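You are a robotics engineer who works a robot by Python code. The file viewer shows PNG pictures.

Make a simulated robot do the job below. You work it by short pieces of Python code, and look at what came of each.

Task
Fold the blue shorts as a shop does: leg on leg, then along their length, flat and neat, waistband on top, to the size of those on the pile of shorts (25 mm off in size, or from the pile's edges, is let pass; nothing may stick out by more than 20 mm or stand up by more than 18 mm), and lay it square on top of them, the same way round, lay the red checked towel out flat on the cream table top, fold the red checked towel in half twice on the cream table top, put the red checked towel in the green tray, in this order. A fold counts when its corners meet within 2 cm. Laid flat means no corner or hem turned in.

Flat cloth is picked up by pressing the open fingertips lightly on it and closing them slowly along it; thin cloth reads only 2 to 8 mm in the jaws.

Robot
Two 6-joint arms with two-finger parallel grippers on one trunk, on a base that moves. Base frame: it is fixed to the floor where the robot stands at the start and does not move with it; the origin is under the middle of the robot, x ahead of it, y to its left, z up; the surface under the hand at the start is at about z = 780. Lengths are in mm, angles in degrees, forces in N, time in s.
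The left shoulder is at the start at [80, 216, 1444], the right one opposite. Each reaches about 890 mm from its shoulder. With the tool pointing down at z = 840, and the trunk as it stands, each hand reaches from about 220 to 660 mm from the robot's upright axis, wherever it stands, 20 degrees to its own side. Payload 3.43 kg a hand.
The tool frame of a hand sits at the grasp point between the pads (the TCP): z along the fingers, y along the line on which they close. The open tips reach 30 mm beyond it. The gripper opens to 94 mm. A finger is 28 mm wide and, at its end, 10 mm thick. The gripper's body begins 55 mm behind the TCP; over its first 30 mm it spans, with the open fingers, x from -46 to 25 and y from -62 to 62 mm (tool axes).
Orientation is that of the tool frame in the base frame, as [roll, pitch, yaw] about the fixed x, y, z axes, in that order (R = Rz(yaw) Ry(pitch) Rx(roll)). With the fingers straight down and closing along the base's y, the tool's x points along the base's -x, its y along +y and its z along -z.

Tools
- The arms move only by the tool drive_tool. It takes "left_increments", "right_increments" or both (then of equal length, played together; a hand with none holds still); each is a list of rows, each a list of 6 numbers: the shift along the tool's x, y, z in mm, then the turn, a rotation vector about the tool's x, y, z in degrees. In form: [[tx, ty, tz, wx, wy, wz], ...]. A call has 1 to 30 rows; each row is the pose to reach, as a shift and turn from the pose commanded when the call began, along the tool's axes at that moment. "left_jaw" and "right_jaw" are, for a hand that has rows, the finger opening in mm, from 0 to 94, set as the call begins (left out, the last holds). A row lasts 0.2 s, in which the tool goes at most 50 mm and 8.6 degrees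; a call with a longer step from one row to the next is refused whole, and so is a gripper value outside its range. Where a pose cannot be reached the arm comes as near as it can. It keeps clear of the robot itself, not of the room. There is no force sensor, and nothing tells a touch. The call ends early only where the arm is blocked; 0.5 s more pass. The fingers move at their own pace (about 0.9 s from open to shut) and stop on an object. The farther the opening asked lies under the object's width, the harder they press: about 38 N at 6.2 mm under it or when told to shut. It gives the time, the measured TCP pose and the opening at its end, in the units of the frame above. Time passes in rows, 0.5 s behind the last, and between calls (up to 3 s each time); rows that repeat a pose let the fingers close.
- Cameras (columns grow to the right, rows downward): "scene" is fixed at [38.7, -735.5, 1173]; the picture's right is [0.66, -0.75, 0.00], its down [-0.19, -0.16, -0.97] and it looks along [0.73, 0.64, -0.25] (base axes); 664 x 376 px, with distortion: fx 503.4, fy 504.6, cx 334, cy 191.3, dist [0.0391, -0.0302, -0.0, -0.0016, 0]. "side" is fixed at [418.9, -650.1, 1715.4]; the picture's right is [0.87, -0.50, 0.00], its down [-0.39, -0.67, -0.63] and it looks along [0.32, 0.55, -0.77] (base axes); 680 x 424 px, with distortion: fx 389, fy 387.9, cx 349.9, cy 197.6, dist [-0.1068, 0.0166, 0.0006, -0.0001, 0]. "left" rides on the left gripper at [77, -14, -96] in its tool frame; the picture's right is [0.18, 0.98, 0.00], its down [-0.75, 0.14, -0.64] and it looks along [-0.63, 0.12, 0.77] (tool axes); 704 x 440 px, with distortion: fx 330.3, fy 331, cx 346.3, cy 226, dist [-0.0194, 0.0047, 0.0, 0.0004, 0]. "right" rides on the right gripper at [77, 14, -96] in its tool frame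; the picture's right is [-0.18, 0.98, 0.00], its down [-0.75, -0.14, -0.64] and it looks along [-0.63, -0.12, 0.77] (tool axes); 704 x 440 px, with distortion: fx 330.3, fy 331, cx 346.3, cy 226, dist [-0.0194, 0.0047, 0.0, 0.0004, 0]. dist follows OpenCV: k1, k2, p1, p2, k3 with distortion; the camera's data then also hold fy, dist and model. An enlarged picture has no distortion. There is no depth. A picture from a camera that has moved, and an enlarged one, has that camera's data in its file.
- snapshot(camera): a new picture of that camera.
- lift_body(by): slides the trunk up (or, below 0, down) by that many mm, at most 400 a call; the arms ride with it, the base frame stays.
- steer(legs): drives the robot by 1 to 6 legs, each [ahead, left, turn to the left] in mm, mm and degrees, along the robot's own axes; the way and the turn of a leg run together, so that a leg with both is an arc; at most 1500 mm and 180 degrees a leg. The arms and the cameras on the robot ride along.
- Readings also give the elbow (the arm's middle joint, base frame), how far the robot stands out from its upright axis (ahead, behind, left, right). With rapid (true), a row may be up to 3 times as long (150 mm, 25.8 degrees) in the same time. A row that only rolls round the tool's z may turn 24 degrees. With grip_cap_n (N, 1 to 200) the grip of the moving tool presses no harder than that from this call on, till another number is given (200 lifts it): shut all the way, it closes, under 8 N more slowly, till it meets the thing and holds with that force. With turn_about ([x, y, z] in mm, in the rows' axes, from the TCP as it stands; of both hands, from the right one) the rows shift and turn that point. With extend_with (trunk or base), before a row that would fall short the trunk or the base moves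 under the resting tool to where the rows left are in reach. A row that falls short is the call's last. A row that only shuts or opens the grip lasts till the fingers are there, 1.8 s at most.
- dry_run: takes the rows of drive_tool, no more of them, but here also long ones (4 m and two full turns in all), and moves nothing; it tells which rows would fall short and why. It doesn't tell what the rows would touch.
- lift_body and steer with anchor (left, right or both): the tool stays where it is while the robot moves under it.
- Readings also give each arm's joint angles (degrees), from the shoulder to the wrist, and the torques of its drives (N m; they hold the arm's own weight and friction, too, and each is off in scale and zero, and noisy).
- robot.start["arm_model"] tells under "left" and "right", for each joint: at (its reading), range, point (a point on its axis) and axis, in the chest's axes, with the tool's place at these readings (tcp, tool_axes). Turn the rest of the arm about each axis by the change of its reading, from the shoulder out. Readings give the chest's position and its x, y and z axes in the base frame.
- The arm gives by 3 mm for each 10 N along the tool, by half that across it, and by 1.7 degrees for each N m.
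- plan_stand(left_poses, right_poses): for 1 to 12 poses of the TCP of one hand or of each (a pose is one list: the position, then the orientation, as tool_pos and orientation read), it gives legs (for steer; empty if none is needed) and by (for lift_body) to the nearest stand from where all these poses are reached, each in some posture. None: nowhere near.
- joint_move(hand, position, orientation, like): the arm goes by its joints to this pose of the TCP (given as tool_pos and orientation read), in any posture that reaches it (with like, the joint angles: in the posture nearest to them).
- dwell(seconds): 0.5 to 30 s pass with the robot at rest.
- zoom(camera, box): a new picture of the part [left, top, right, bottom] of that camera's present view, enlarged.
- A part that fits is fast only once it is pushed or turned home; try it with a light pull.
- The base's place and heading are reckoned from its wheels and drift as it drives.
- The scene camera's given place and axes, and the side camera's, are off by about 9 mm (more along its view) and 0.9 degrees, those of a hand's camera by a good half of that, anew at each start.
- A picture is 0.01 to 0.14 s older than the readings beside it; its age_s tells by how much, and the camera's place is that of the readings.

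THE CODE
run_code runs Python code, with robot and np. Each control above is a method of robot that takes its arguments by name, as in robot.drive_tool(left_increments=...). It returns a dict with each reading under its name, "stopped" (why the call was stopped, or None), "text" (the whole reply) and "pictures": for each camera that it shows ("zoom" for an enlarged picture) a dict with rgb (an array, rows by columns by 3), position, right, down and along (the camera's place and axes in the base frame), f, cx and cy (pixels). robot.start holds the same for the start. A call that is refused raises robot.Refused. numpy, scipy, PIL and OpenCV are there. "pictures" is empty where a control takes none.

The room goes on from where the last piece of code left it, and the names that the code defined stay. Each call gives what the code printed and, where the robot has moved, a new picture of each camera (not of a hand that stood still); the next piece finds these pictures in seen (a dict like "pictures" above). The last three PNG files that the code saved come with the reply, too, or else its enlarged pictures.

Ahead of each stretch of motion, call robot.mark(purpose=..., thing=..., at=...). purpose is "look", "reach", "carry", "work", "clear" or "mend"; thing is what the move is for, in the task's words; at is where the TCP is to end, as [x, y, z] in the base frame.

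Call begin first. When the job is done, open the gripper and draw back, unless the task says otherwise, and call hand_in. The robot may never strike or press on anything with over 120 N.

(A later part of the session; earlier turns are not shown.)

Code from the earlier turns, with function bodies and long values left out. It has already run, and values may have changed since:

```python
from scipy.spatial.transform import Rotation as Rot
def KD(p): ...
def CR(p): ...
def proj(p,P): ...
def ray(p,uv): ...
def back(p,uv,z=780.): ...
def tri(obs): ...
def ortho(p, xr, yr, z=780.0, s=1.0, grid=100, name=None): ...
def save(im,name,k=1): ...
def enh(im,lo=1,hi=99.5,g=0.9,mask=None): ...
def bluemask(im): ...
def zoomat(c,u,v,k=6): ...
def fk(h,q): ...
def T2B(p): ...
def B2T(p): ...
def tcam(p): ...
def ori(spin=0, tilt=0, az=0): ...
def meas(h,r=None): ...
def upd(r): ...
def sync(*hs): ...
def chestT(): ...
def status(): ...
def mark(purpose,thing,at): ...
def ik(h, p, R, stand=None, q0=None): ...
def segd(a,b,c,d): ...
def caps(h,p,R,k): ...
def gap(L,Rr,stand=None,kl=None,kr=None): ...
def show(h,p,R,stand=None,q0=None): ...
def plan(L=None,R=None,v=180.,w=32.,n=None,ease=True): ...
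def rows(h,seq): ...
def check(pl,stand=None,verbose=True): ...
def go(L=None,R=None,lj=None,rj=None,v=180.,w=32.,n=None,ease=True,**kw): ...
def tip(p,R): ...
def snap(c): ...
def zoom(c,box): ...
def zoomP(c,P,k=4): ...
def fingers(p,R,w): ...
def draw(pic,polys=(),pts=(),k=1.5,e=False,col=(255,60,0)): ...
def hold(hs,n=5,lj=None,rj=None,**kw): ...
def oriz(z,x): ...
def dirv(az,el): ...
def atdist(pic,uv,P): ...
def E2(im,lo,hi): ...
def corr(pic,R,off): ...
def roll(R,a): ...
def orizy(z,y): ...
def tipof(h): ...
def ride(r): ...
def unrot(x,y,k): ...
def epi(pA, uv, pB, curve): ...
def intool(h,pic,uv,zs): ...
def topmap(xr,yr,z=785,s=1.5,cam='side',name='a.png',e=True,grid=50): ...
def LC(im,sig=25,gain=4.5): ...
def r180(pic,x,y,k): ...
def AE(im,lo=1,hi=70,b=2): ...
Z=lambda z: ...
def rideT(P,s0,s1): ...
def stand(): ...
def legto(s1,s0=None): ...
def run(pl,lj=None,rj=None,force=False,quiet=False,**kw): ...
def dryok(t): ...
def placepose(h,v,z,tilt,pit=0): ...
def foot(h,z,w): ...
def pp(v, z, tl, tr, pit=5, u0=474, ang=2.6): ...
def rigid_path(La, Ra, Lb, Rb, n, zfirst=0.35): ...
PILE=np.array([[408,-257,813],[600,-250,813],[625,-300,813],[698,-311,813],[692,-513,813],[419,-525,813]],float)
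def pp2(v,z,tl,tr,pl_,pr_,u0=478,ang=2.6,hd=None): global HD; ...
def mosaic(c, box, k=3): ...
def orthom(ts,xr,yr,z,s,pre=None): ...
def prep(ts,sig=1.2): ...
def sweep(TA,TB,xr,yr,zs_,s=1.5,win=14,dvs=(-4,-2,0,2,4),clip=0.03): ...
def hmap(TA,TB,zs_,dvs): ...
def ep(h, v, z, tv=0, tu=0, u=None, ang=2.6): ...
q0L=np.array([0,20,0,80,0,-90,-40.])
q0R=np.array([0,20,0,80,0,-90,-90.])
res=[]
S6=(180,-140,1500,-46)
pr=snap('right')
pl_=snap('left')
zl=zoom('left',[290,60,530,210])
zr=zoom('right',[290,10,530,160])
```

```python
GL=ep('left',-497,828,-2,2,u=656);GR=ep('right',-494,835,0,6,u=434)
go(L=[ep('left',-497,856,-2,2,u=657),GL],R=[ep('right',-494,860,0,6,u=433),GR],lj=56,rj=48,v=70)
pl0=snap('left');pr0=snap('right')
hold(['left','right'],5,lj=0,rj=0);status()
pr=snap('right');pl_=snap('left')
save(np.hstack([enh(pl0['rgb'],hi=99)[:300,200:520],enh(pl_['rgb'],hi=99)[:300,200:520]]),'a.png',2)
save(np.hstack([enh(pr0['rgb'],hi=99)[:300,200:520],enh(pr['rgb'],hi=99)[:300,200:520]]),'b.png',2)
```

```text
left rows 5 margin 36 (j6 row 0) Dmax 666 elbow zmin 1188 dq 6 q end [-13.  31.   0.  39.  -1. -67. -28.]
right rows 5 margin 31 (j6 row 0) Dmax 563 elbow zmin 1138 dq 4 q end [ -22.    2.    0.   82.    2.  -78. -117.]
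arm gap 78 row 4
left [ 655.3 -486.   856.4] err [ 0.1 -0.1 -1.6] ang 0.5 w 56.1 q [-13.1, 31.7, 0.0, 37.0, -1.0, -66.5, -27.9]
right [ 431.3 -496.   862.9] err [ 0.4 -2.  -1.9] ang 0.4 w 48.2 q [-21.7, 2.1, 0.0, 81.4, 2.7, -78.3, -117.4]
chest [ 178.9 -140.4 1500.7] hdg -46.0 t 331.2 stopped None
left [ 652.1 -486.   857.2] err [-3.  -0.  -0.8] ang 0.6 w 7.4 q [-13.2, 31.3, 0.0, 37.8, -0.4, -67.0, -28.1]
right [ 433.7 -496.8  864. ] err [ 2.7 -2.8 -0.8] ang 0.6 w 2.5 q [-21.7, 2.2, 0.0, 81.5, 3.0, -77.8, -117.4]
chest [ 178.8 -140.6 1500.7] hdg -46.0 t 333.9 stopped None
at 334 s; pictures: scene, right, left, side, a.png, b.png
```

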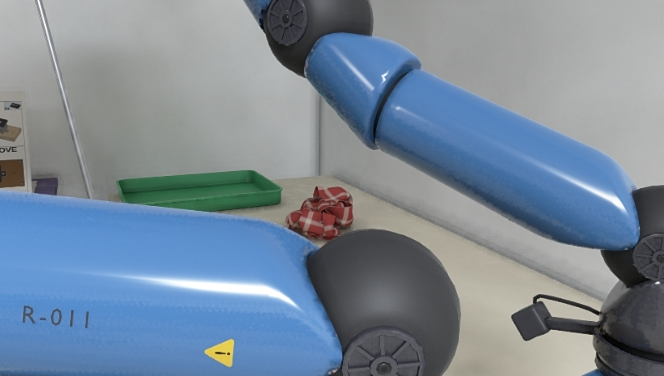

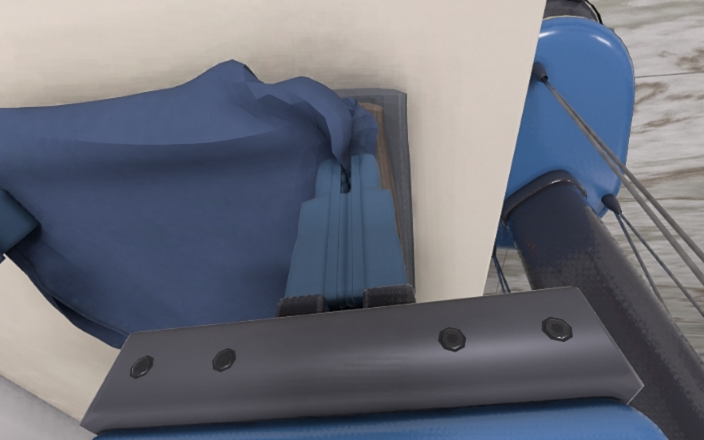

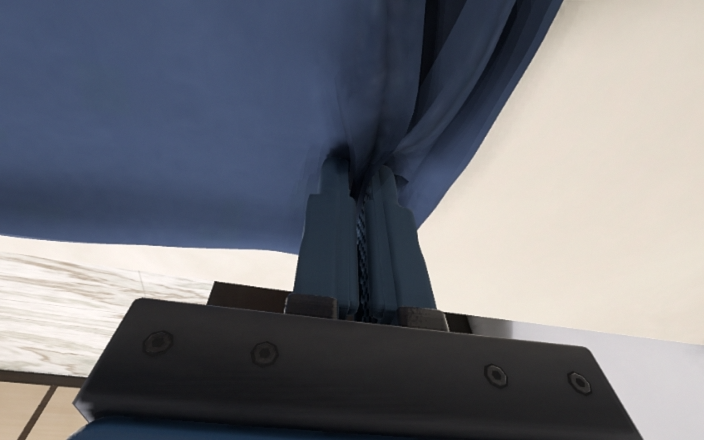

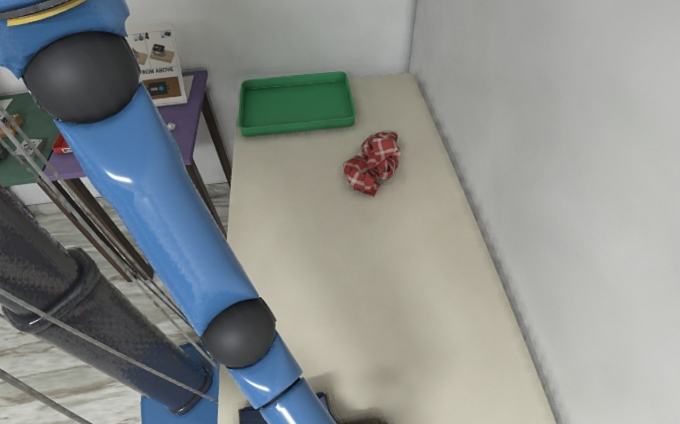

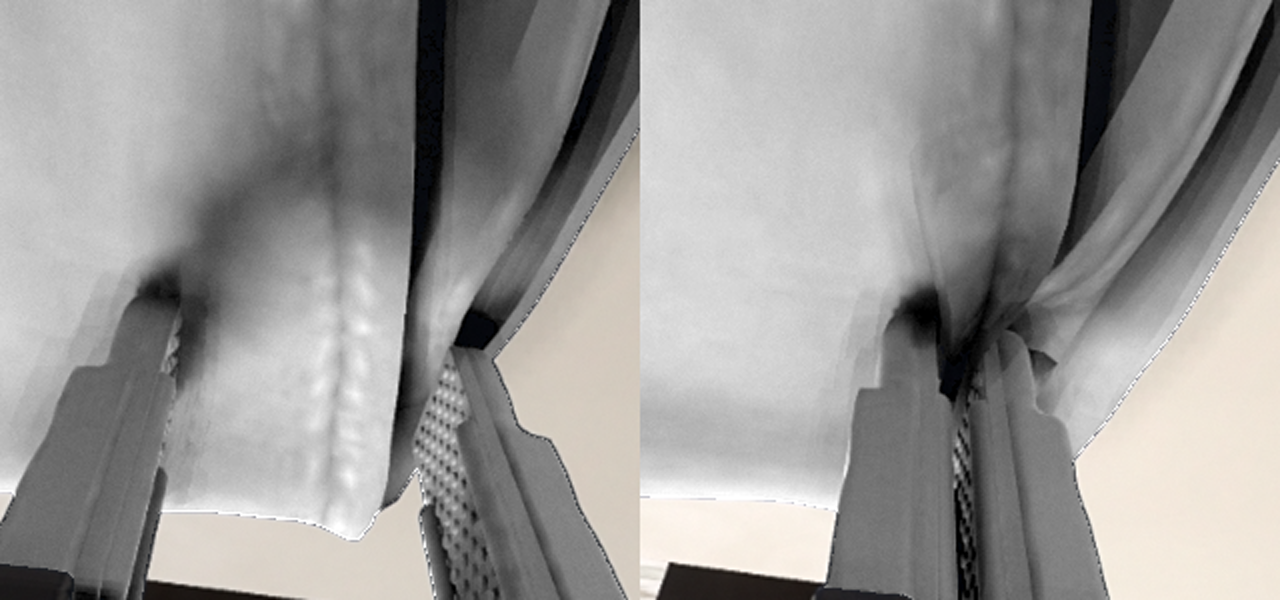

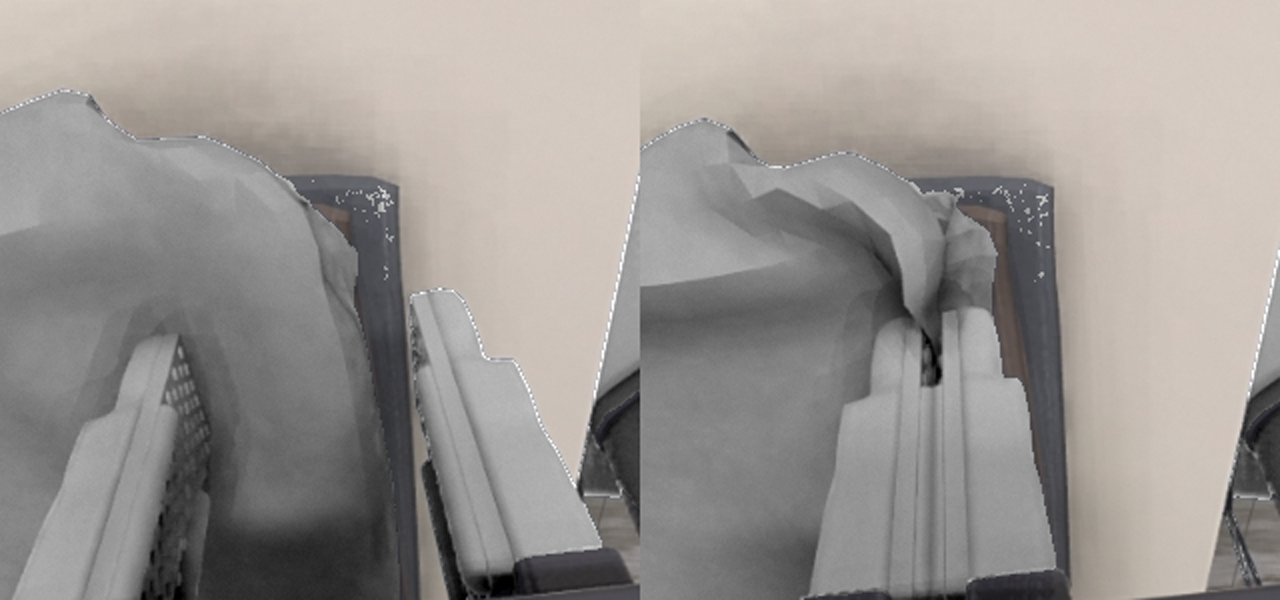

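```python
def e2(v,z,tl,tr,uL=650,uR=436): return ep('left',v-3,z-4,*tl,u=uL),ep('right',v,z+2,*tr,u=uR)
W=[e2(-485,848,(-3,2),(0,6)),e2(-430,905,(-12,4),(3,12))]
go(L=[w[0] for w in W],R=[w[1] for w in W],v=80)
pr=snap('right');pl_=snap('left')
save(enh(pl_['rgb'],hi=99),'a.png',2);save(enh(pr['rgb'],hi=99),'b.png',2)
```

```text
left rows 8 margin 33 (j6 row 7) Dmax 658 elbow zmin 1147 dq 9 q end [ -7.   8.   0.  86.   4. -82. -34.]
right rows 8 margin 29 (j6 row 7) Dmax 558 elbow zmin 1137 dq 3 q end [ -29.   -6.    0.  102.    6.  -86. -110.]
arm gap 69 row 2
left [ 645.6 -418.1  928.1] err [ 0.4 -1.3 -2.2] ang 0.2 w 7.3 q [-7.6, 8.1, 0.0, 85.5, 3.9, -81.7, -34.0]
right [ 427.9 -432.7  935.5] err [ 0.9 -1.2 -0.8] ang 0.5 w 2.6 q [-28.5, -5.6, 0.0, 102.2, 6.6, -86.3, -109.6]
chest [ 179.2 -140.6 1500.7] hdg -46.0 t 335.9 stopped None
at 336 s; pictures: scene, right, left, side, a.png, b.png
```

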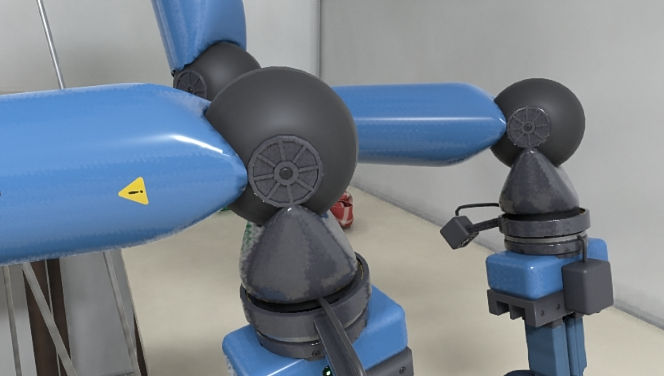

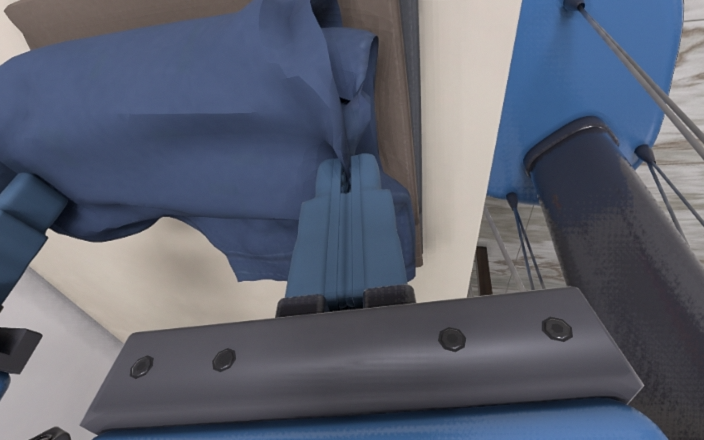

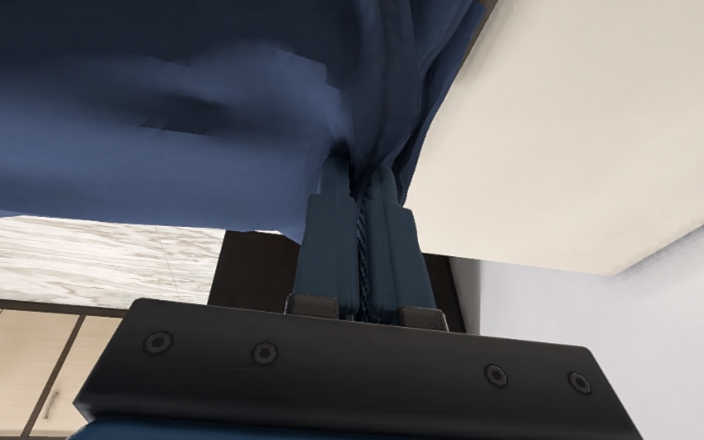

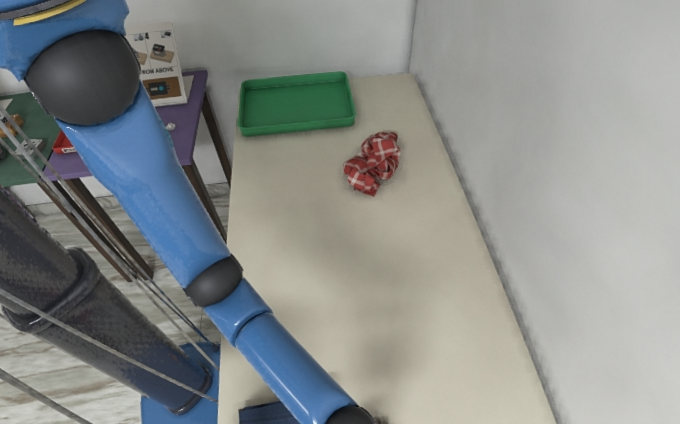

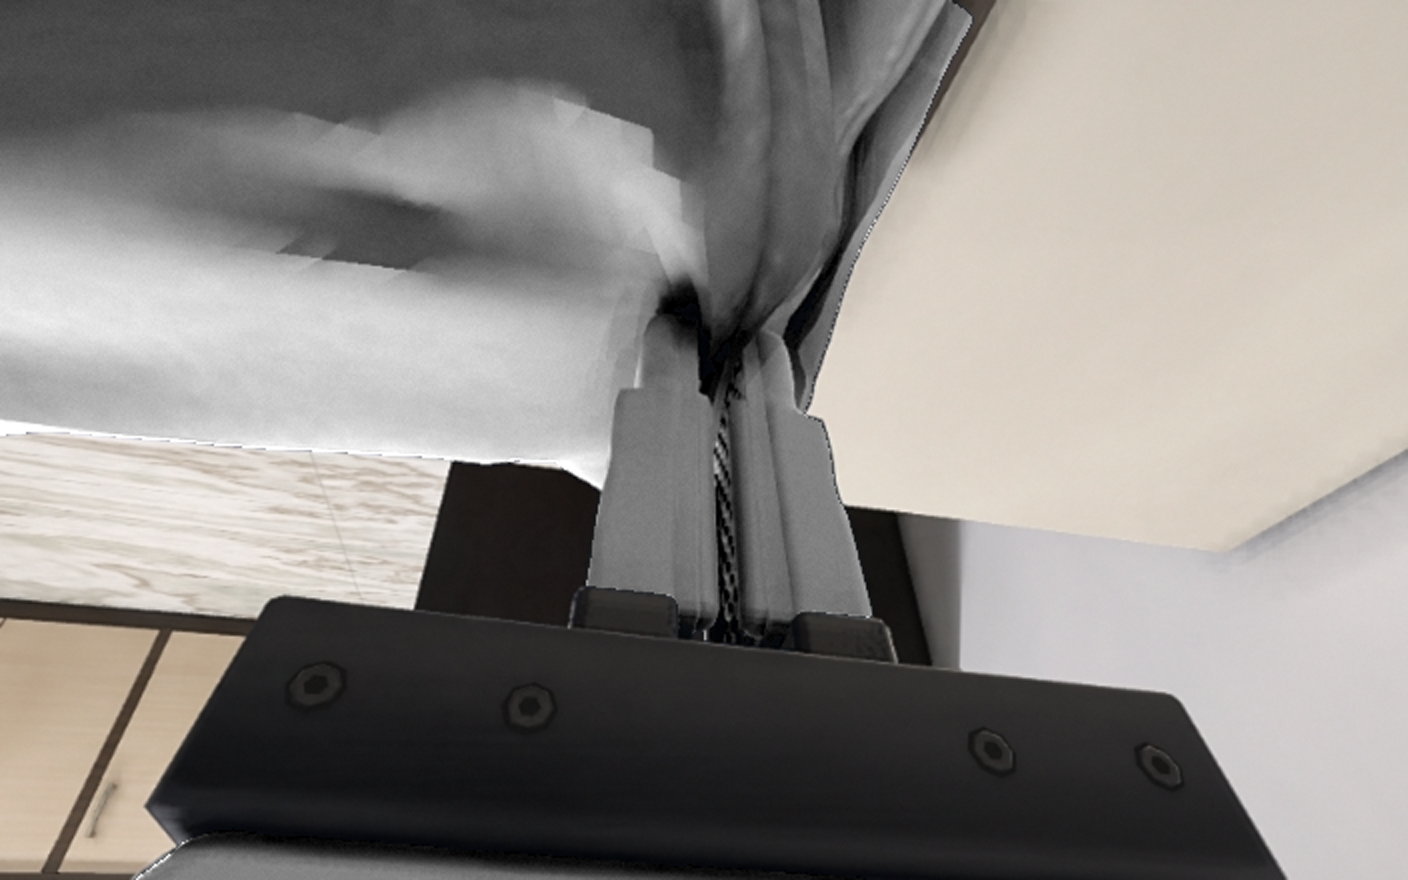

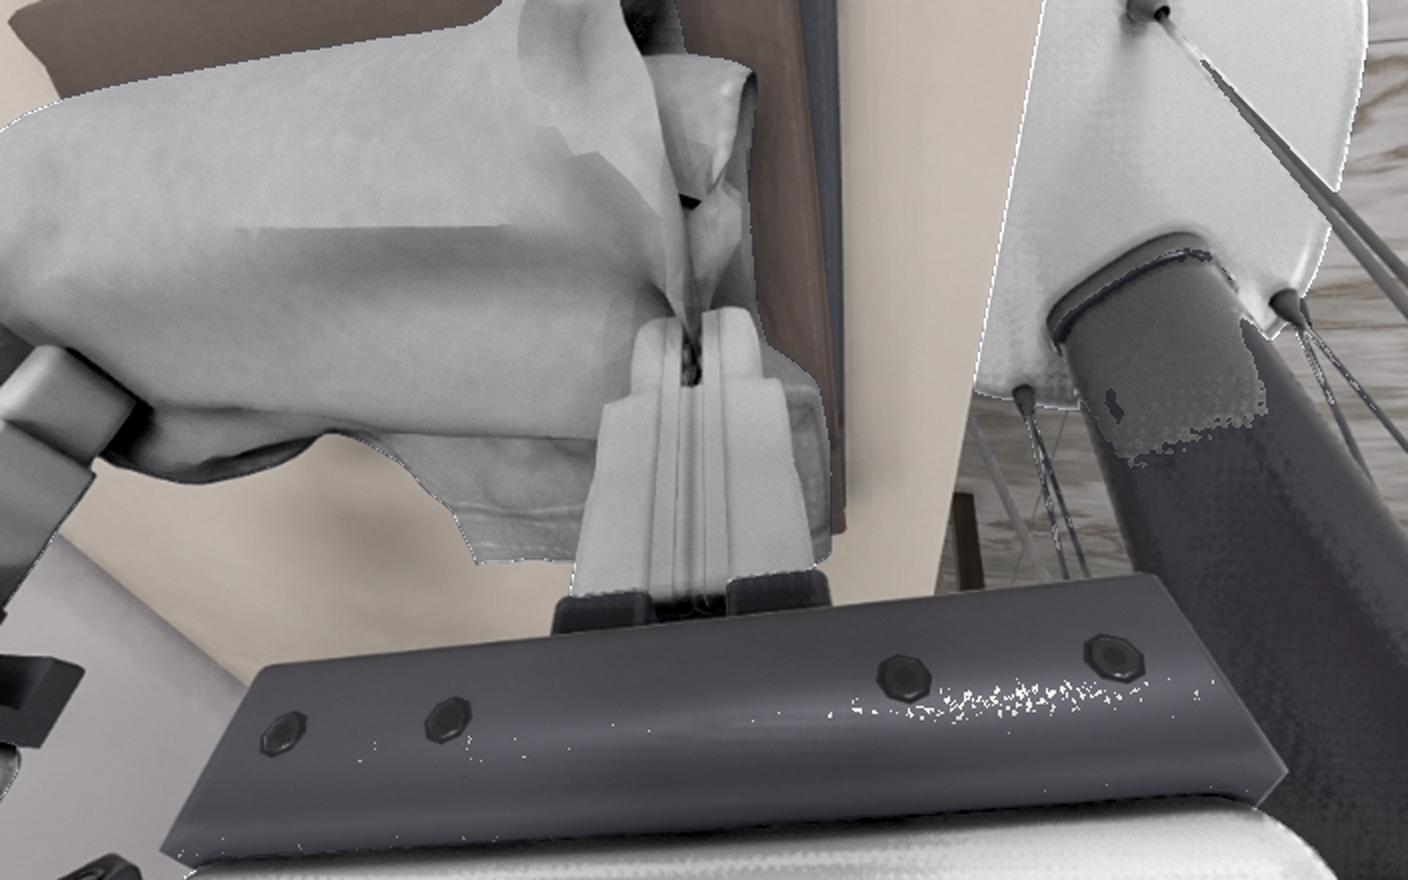

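```python
W=[e2(-370,965,(-18,8),(8,18)),e2(-305,1025,(-24,12),(12,22))]
go(L=[w[0] for w in W],R=[w[1] for w in W],v=100)
pr=snap('right');pl_=snap('left')
save(enh(snap('scene')['rgb'],hi=97),'a.png',2);save(enh(pr['rgb'],hi=99),'b.png',2);save(enh(pl_['rgb'],hi=99),'c.png',2)
```

```text
left rows 10 margin 20 (j4 row 9) Dmax 537 elbow zmin 1137 dq 6 q end [  9. -14.   0. 127.  12. -89. -48.]
right rows 10 margin 19 (j4 row 9) Dmax 476 elbow zmin 1137 dq 3 q end [-45. -13.   0. 128.  12. -93. -91.]
arm gap 78 row 0
left [ 635.4 -287.2 1046.9] err [-0.3 -1.3 -0.9] ang 0.8 w 7.2 q [8.6, -13.3, 0.0, 126.7, 11.3, -89.6, -47.9]
right [ 417.4 -312.6 1053.5] err [ 1.  -1.5 -0.7] ang 0.4 w 2.6 q [-44.6, -12.4, 0.0, 127.5, 12.3, -93.0, -90.7]
chest [ 179.1 -140.4 1500.7] hdg -46.0 t 338.7 stopped None
at 340 s; pictures: scene, right, left, side, a.png, b.png, c.png
```

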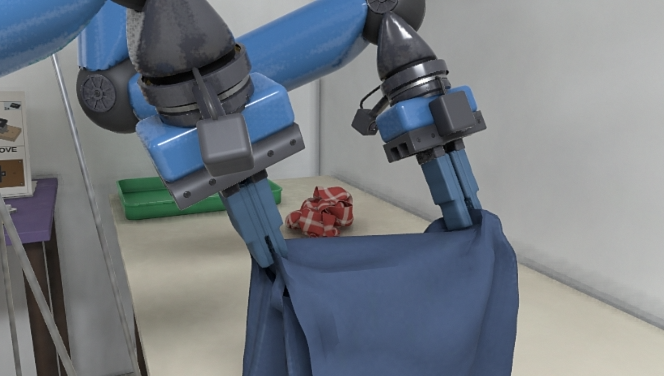

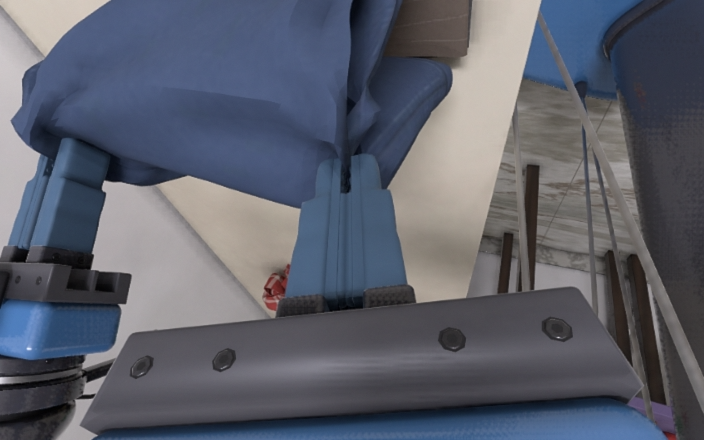

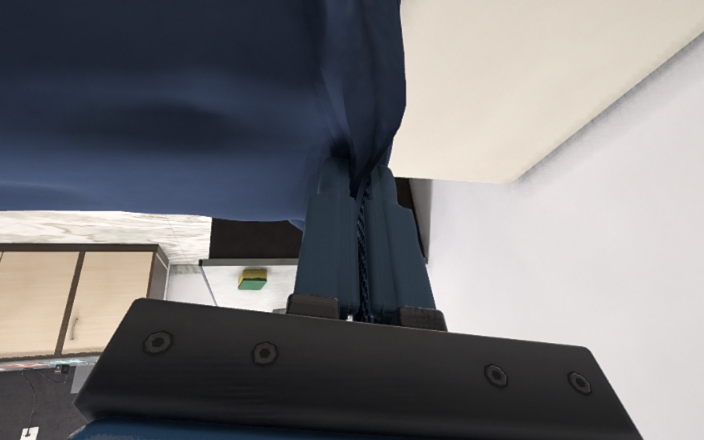

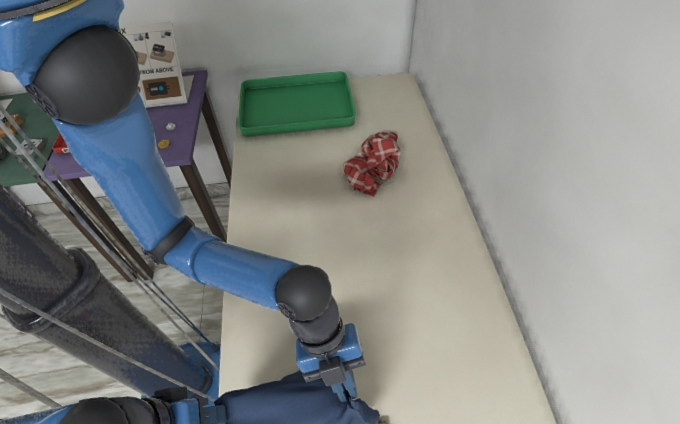

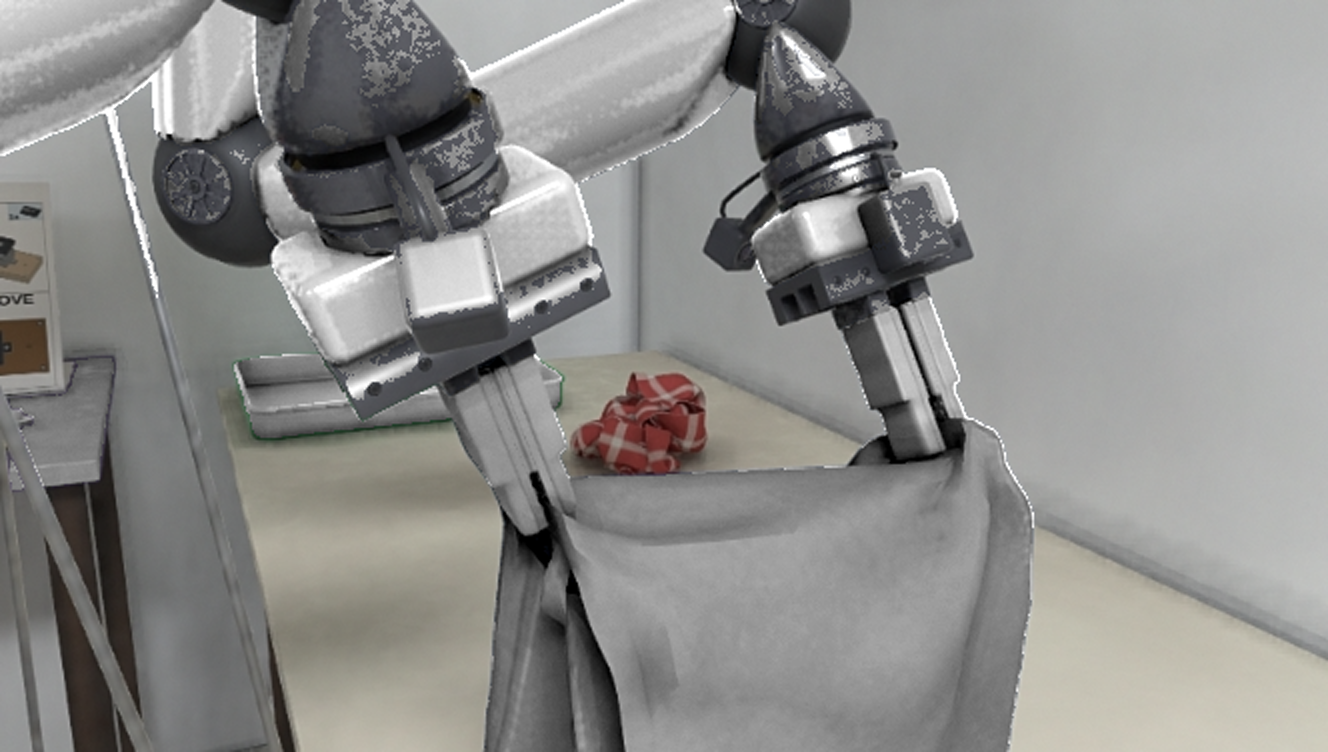

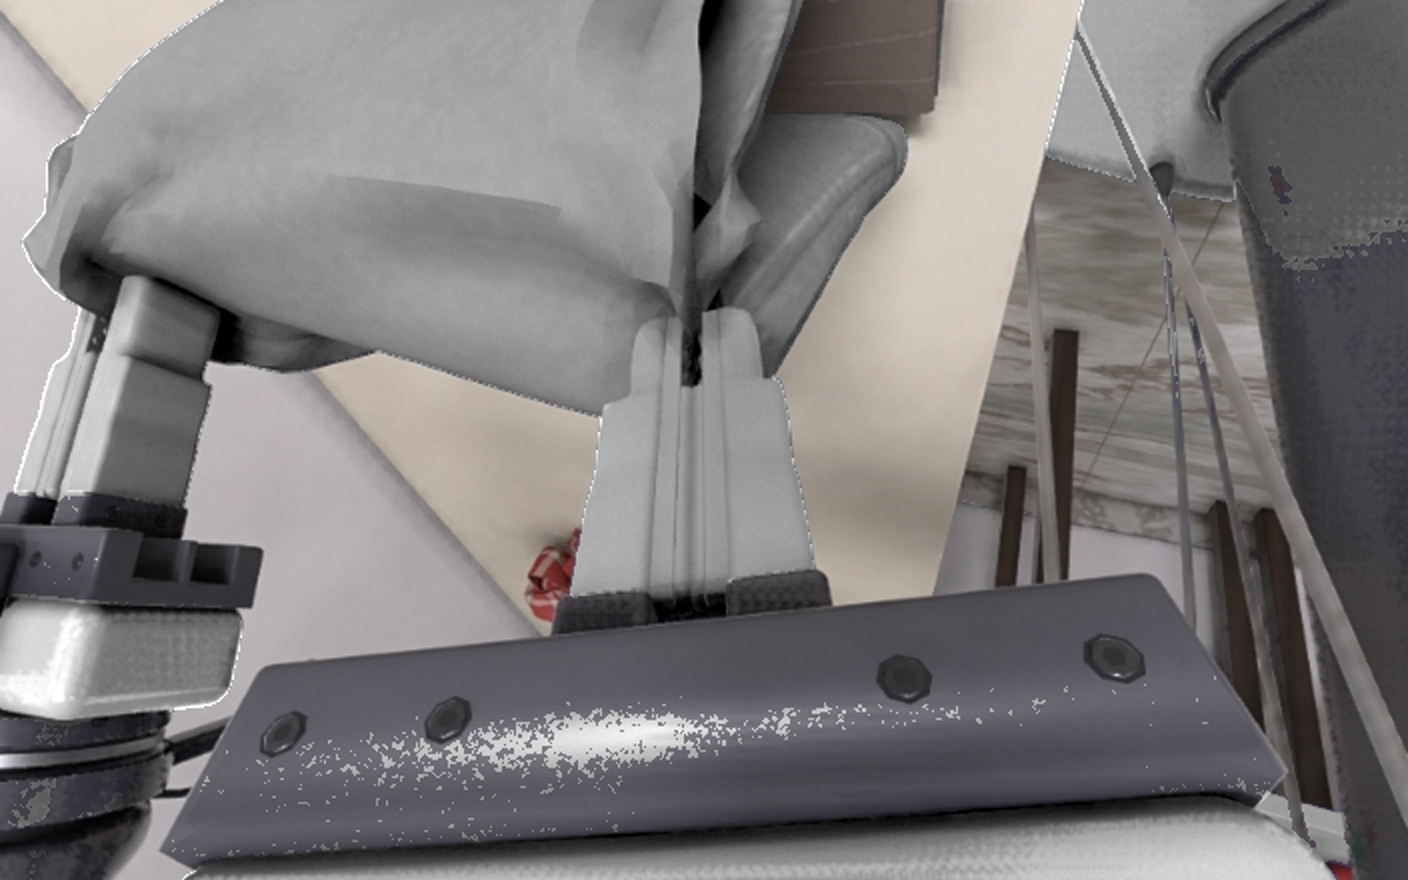

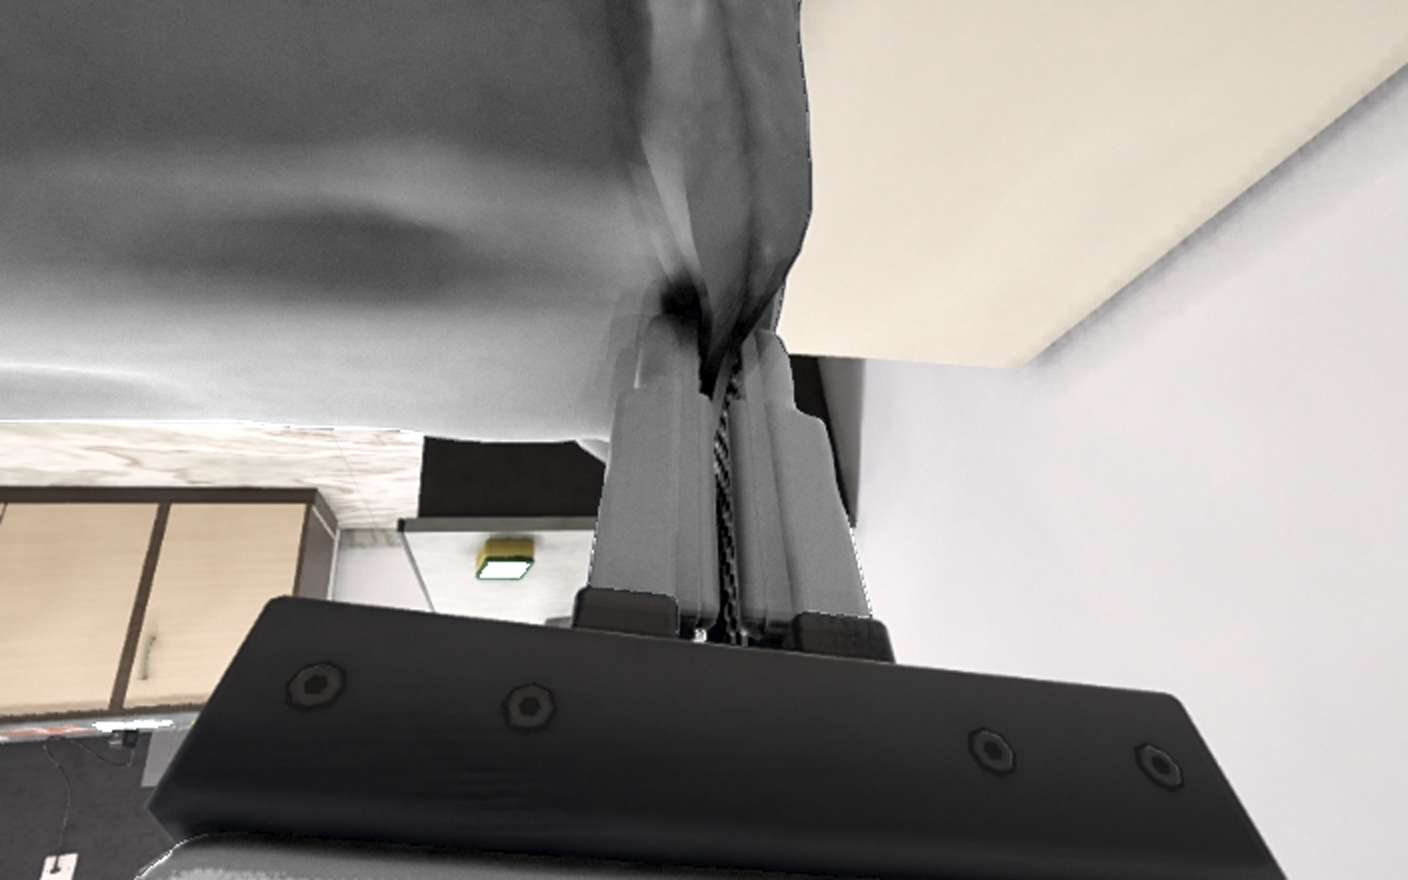

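```python
W=[e2(-285,1045,(-22,12),(8,24))]
go(L=[w[0] for w in W],R=[w[1] for w in W],v=80)
pr=snap('right');pl_=snap('left')
zs=zoom('side',[215,335,415,424]);save(draw(zs,[PILE],k=2,e=True),'a.png');save(draw(pr,[PILE],k=2,e=True),'b.png');save(enh(snap('scene')['rgb'],hi=97),'c.png',2)
```

```text
left rows 3 margin 16 (j4 row 2) Dmax 365 elbow zmin 1140 dq 2 q end [ 11. -14.   0. 131.  11. -95. -49.]
right rows 3 margin 16 (j4 row 2) Dmax 362 elbow zmin 1139 dq 3 q end [-53. -12.   0. 131.   5. -94. -84.]
arm gap 92 row 0
left [ 633.8 -268.  1068.6] err [-0.9 -1.1  0.4] ang 0.3 w 7.2 q [10.5, -13.6, 0.0, 131.4, 10.4, -95.2, -49.0]
right [ 416.4 -291.1 1071.6] err [ 1.9 -2.1 -2.5] ang 0.6 w 2.6 q [-52.1, -12.4, 0.0, 131.2, 5.6, -94.0, -84.6]
chest [ 179.4 -140.7 1500.7] hdg -46.0 t 341.6 stopped None
at 344 s; pictures: scene, right, left, side, a.png, b.png, c.png
```

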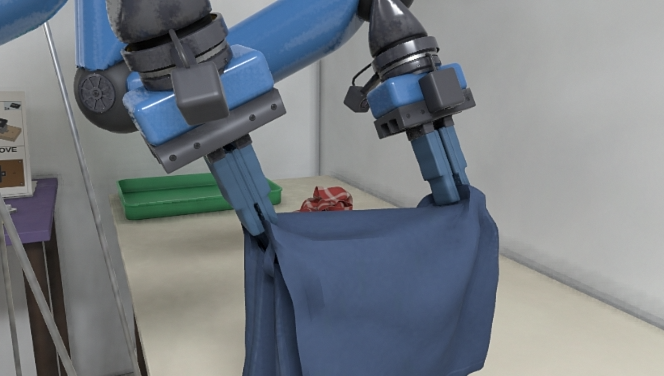

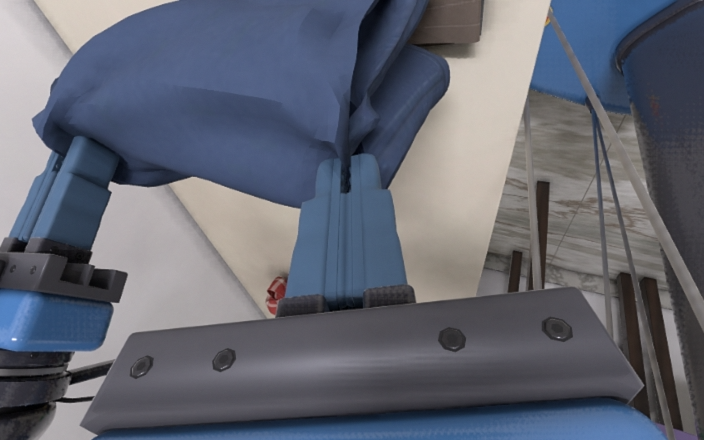

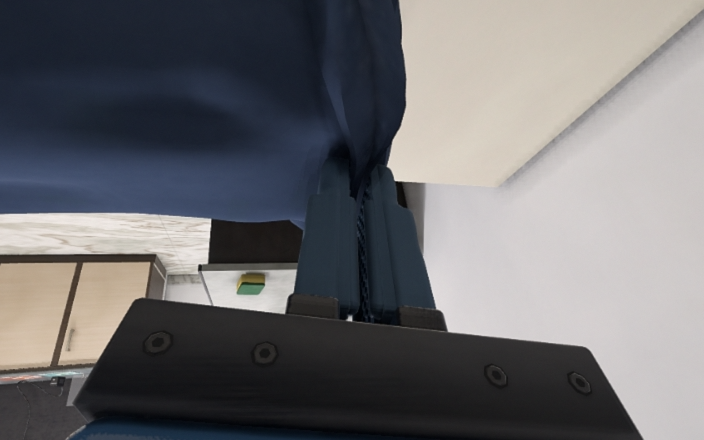

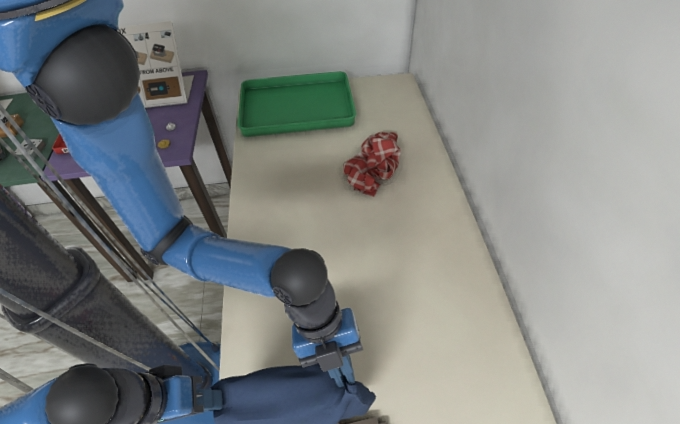

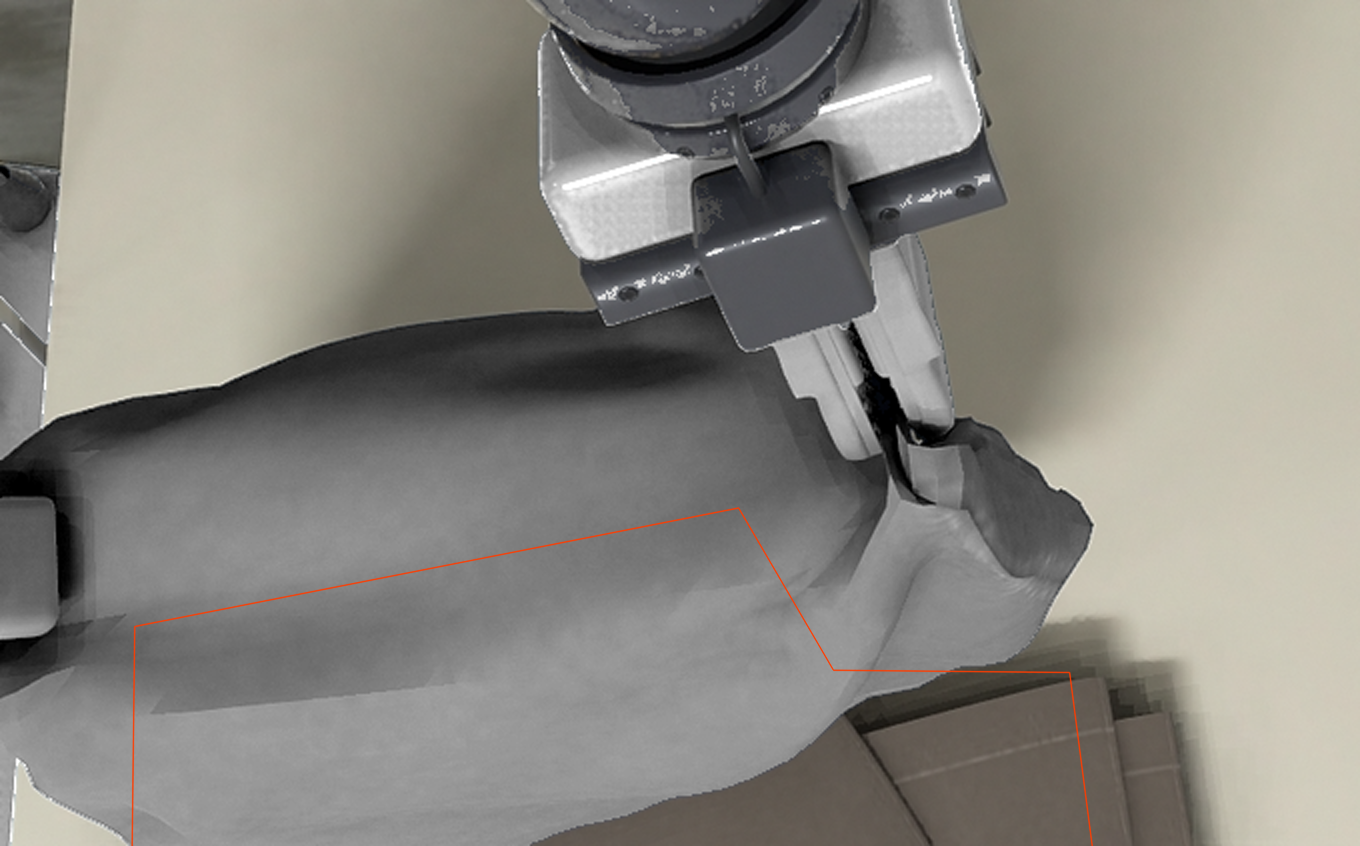

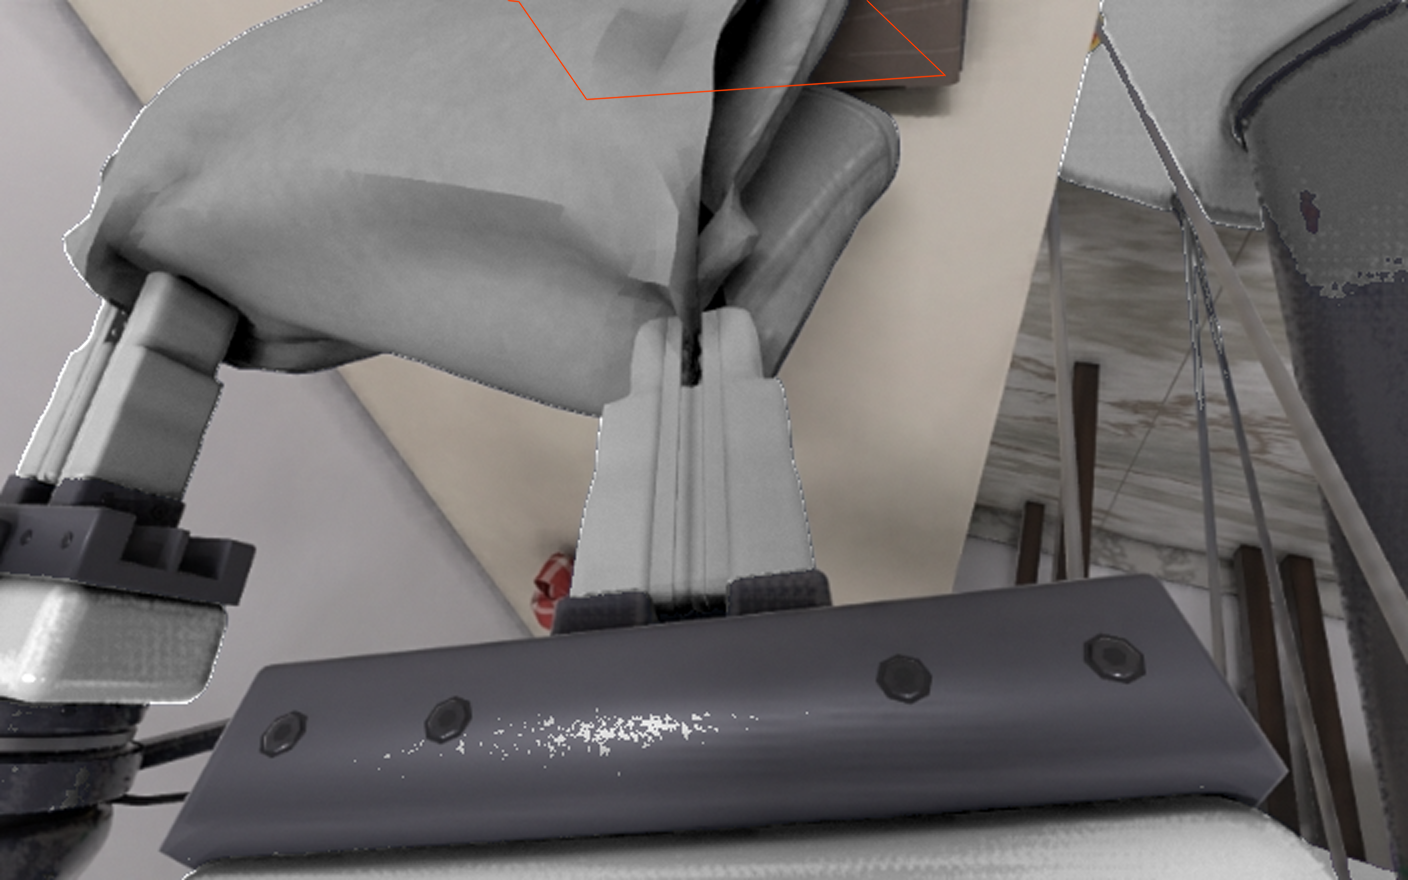

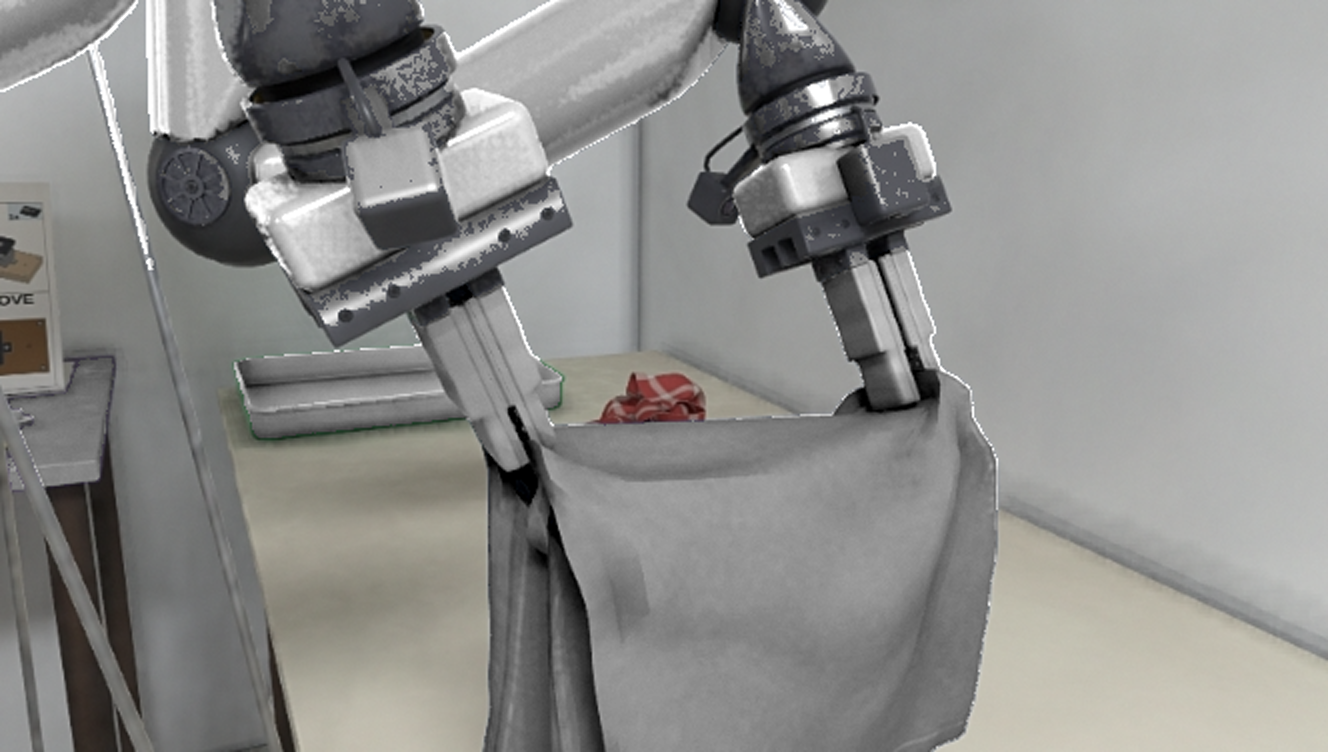

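```python
mark('carry','blue shorts onto the pile of shorts',[433,-494,865])
W=[e2(-320,1020,(-20,10),(8,20),uL=645,uR=431),e2(-380,962,(-12,6),(6,15),uL=645,uR=431),e2(-440,900,(-4,2),(4,12),uL=647,uR=433),e2(-478,855,(0,0),(2,10),uL=649,uR=435)]
go(L=[w[0] for w in W],R=[w[1] for w in W],v=100)
pr=snap('right');pl_=snap('left')
zs=zoom('side',[215,355,415,424]);save(draw(zs,[PILE],k=2),'a.png');save(draw(pr,k=2),'b.png');save(draw(pl_,k=2),'c.png')
```

```text
left rows 15 margin 17 (j4 row 0) Dmax 646 elbow zmin 1137 dq 8 q end [-12.  26.   0.  51.  -0. -77. -29.]
right rows 15 margin 17 (j4 row 0) Dmax 537 elbow zmin 1137 dq 4 q end [ -22.   -1.    0.   89.    6.  -79. -117.]
arm gap 80 row 8
left [ 649.8 -472.1  880.2] err [ 1.2 -1.1 -0.8] ang 0.6 w 7.0 q [-12.6, 27.1, 0.0, 49.5, -0.1, -77.2, -28.8]
right [ 431.  -482.2  885.1] err [ 1.8 -3.1 -1.4] ang 0.4 w 2.6 q [-21.7, -1.4, 0.0, 89.1, 6.5, -79.4, -117.4]
chest [ 179.5 -140.9 1500.7] hdg -46.0 t 347.5 stopped None
at 348 s; pictures: scene, right, left, side, a.png, b.png, c.png
```

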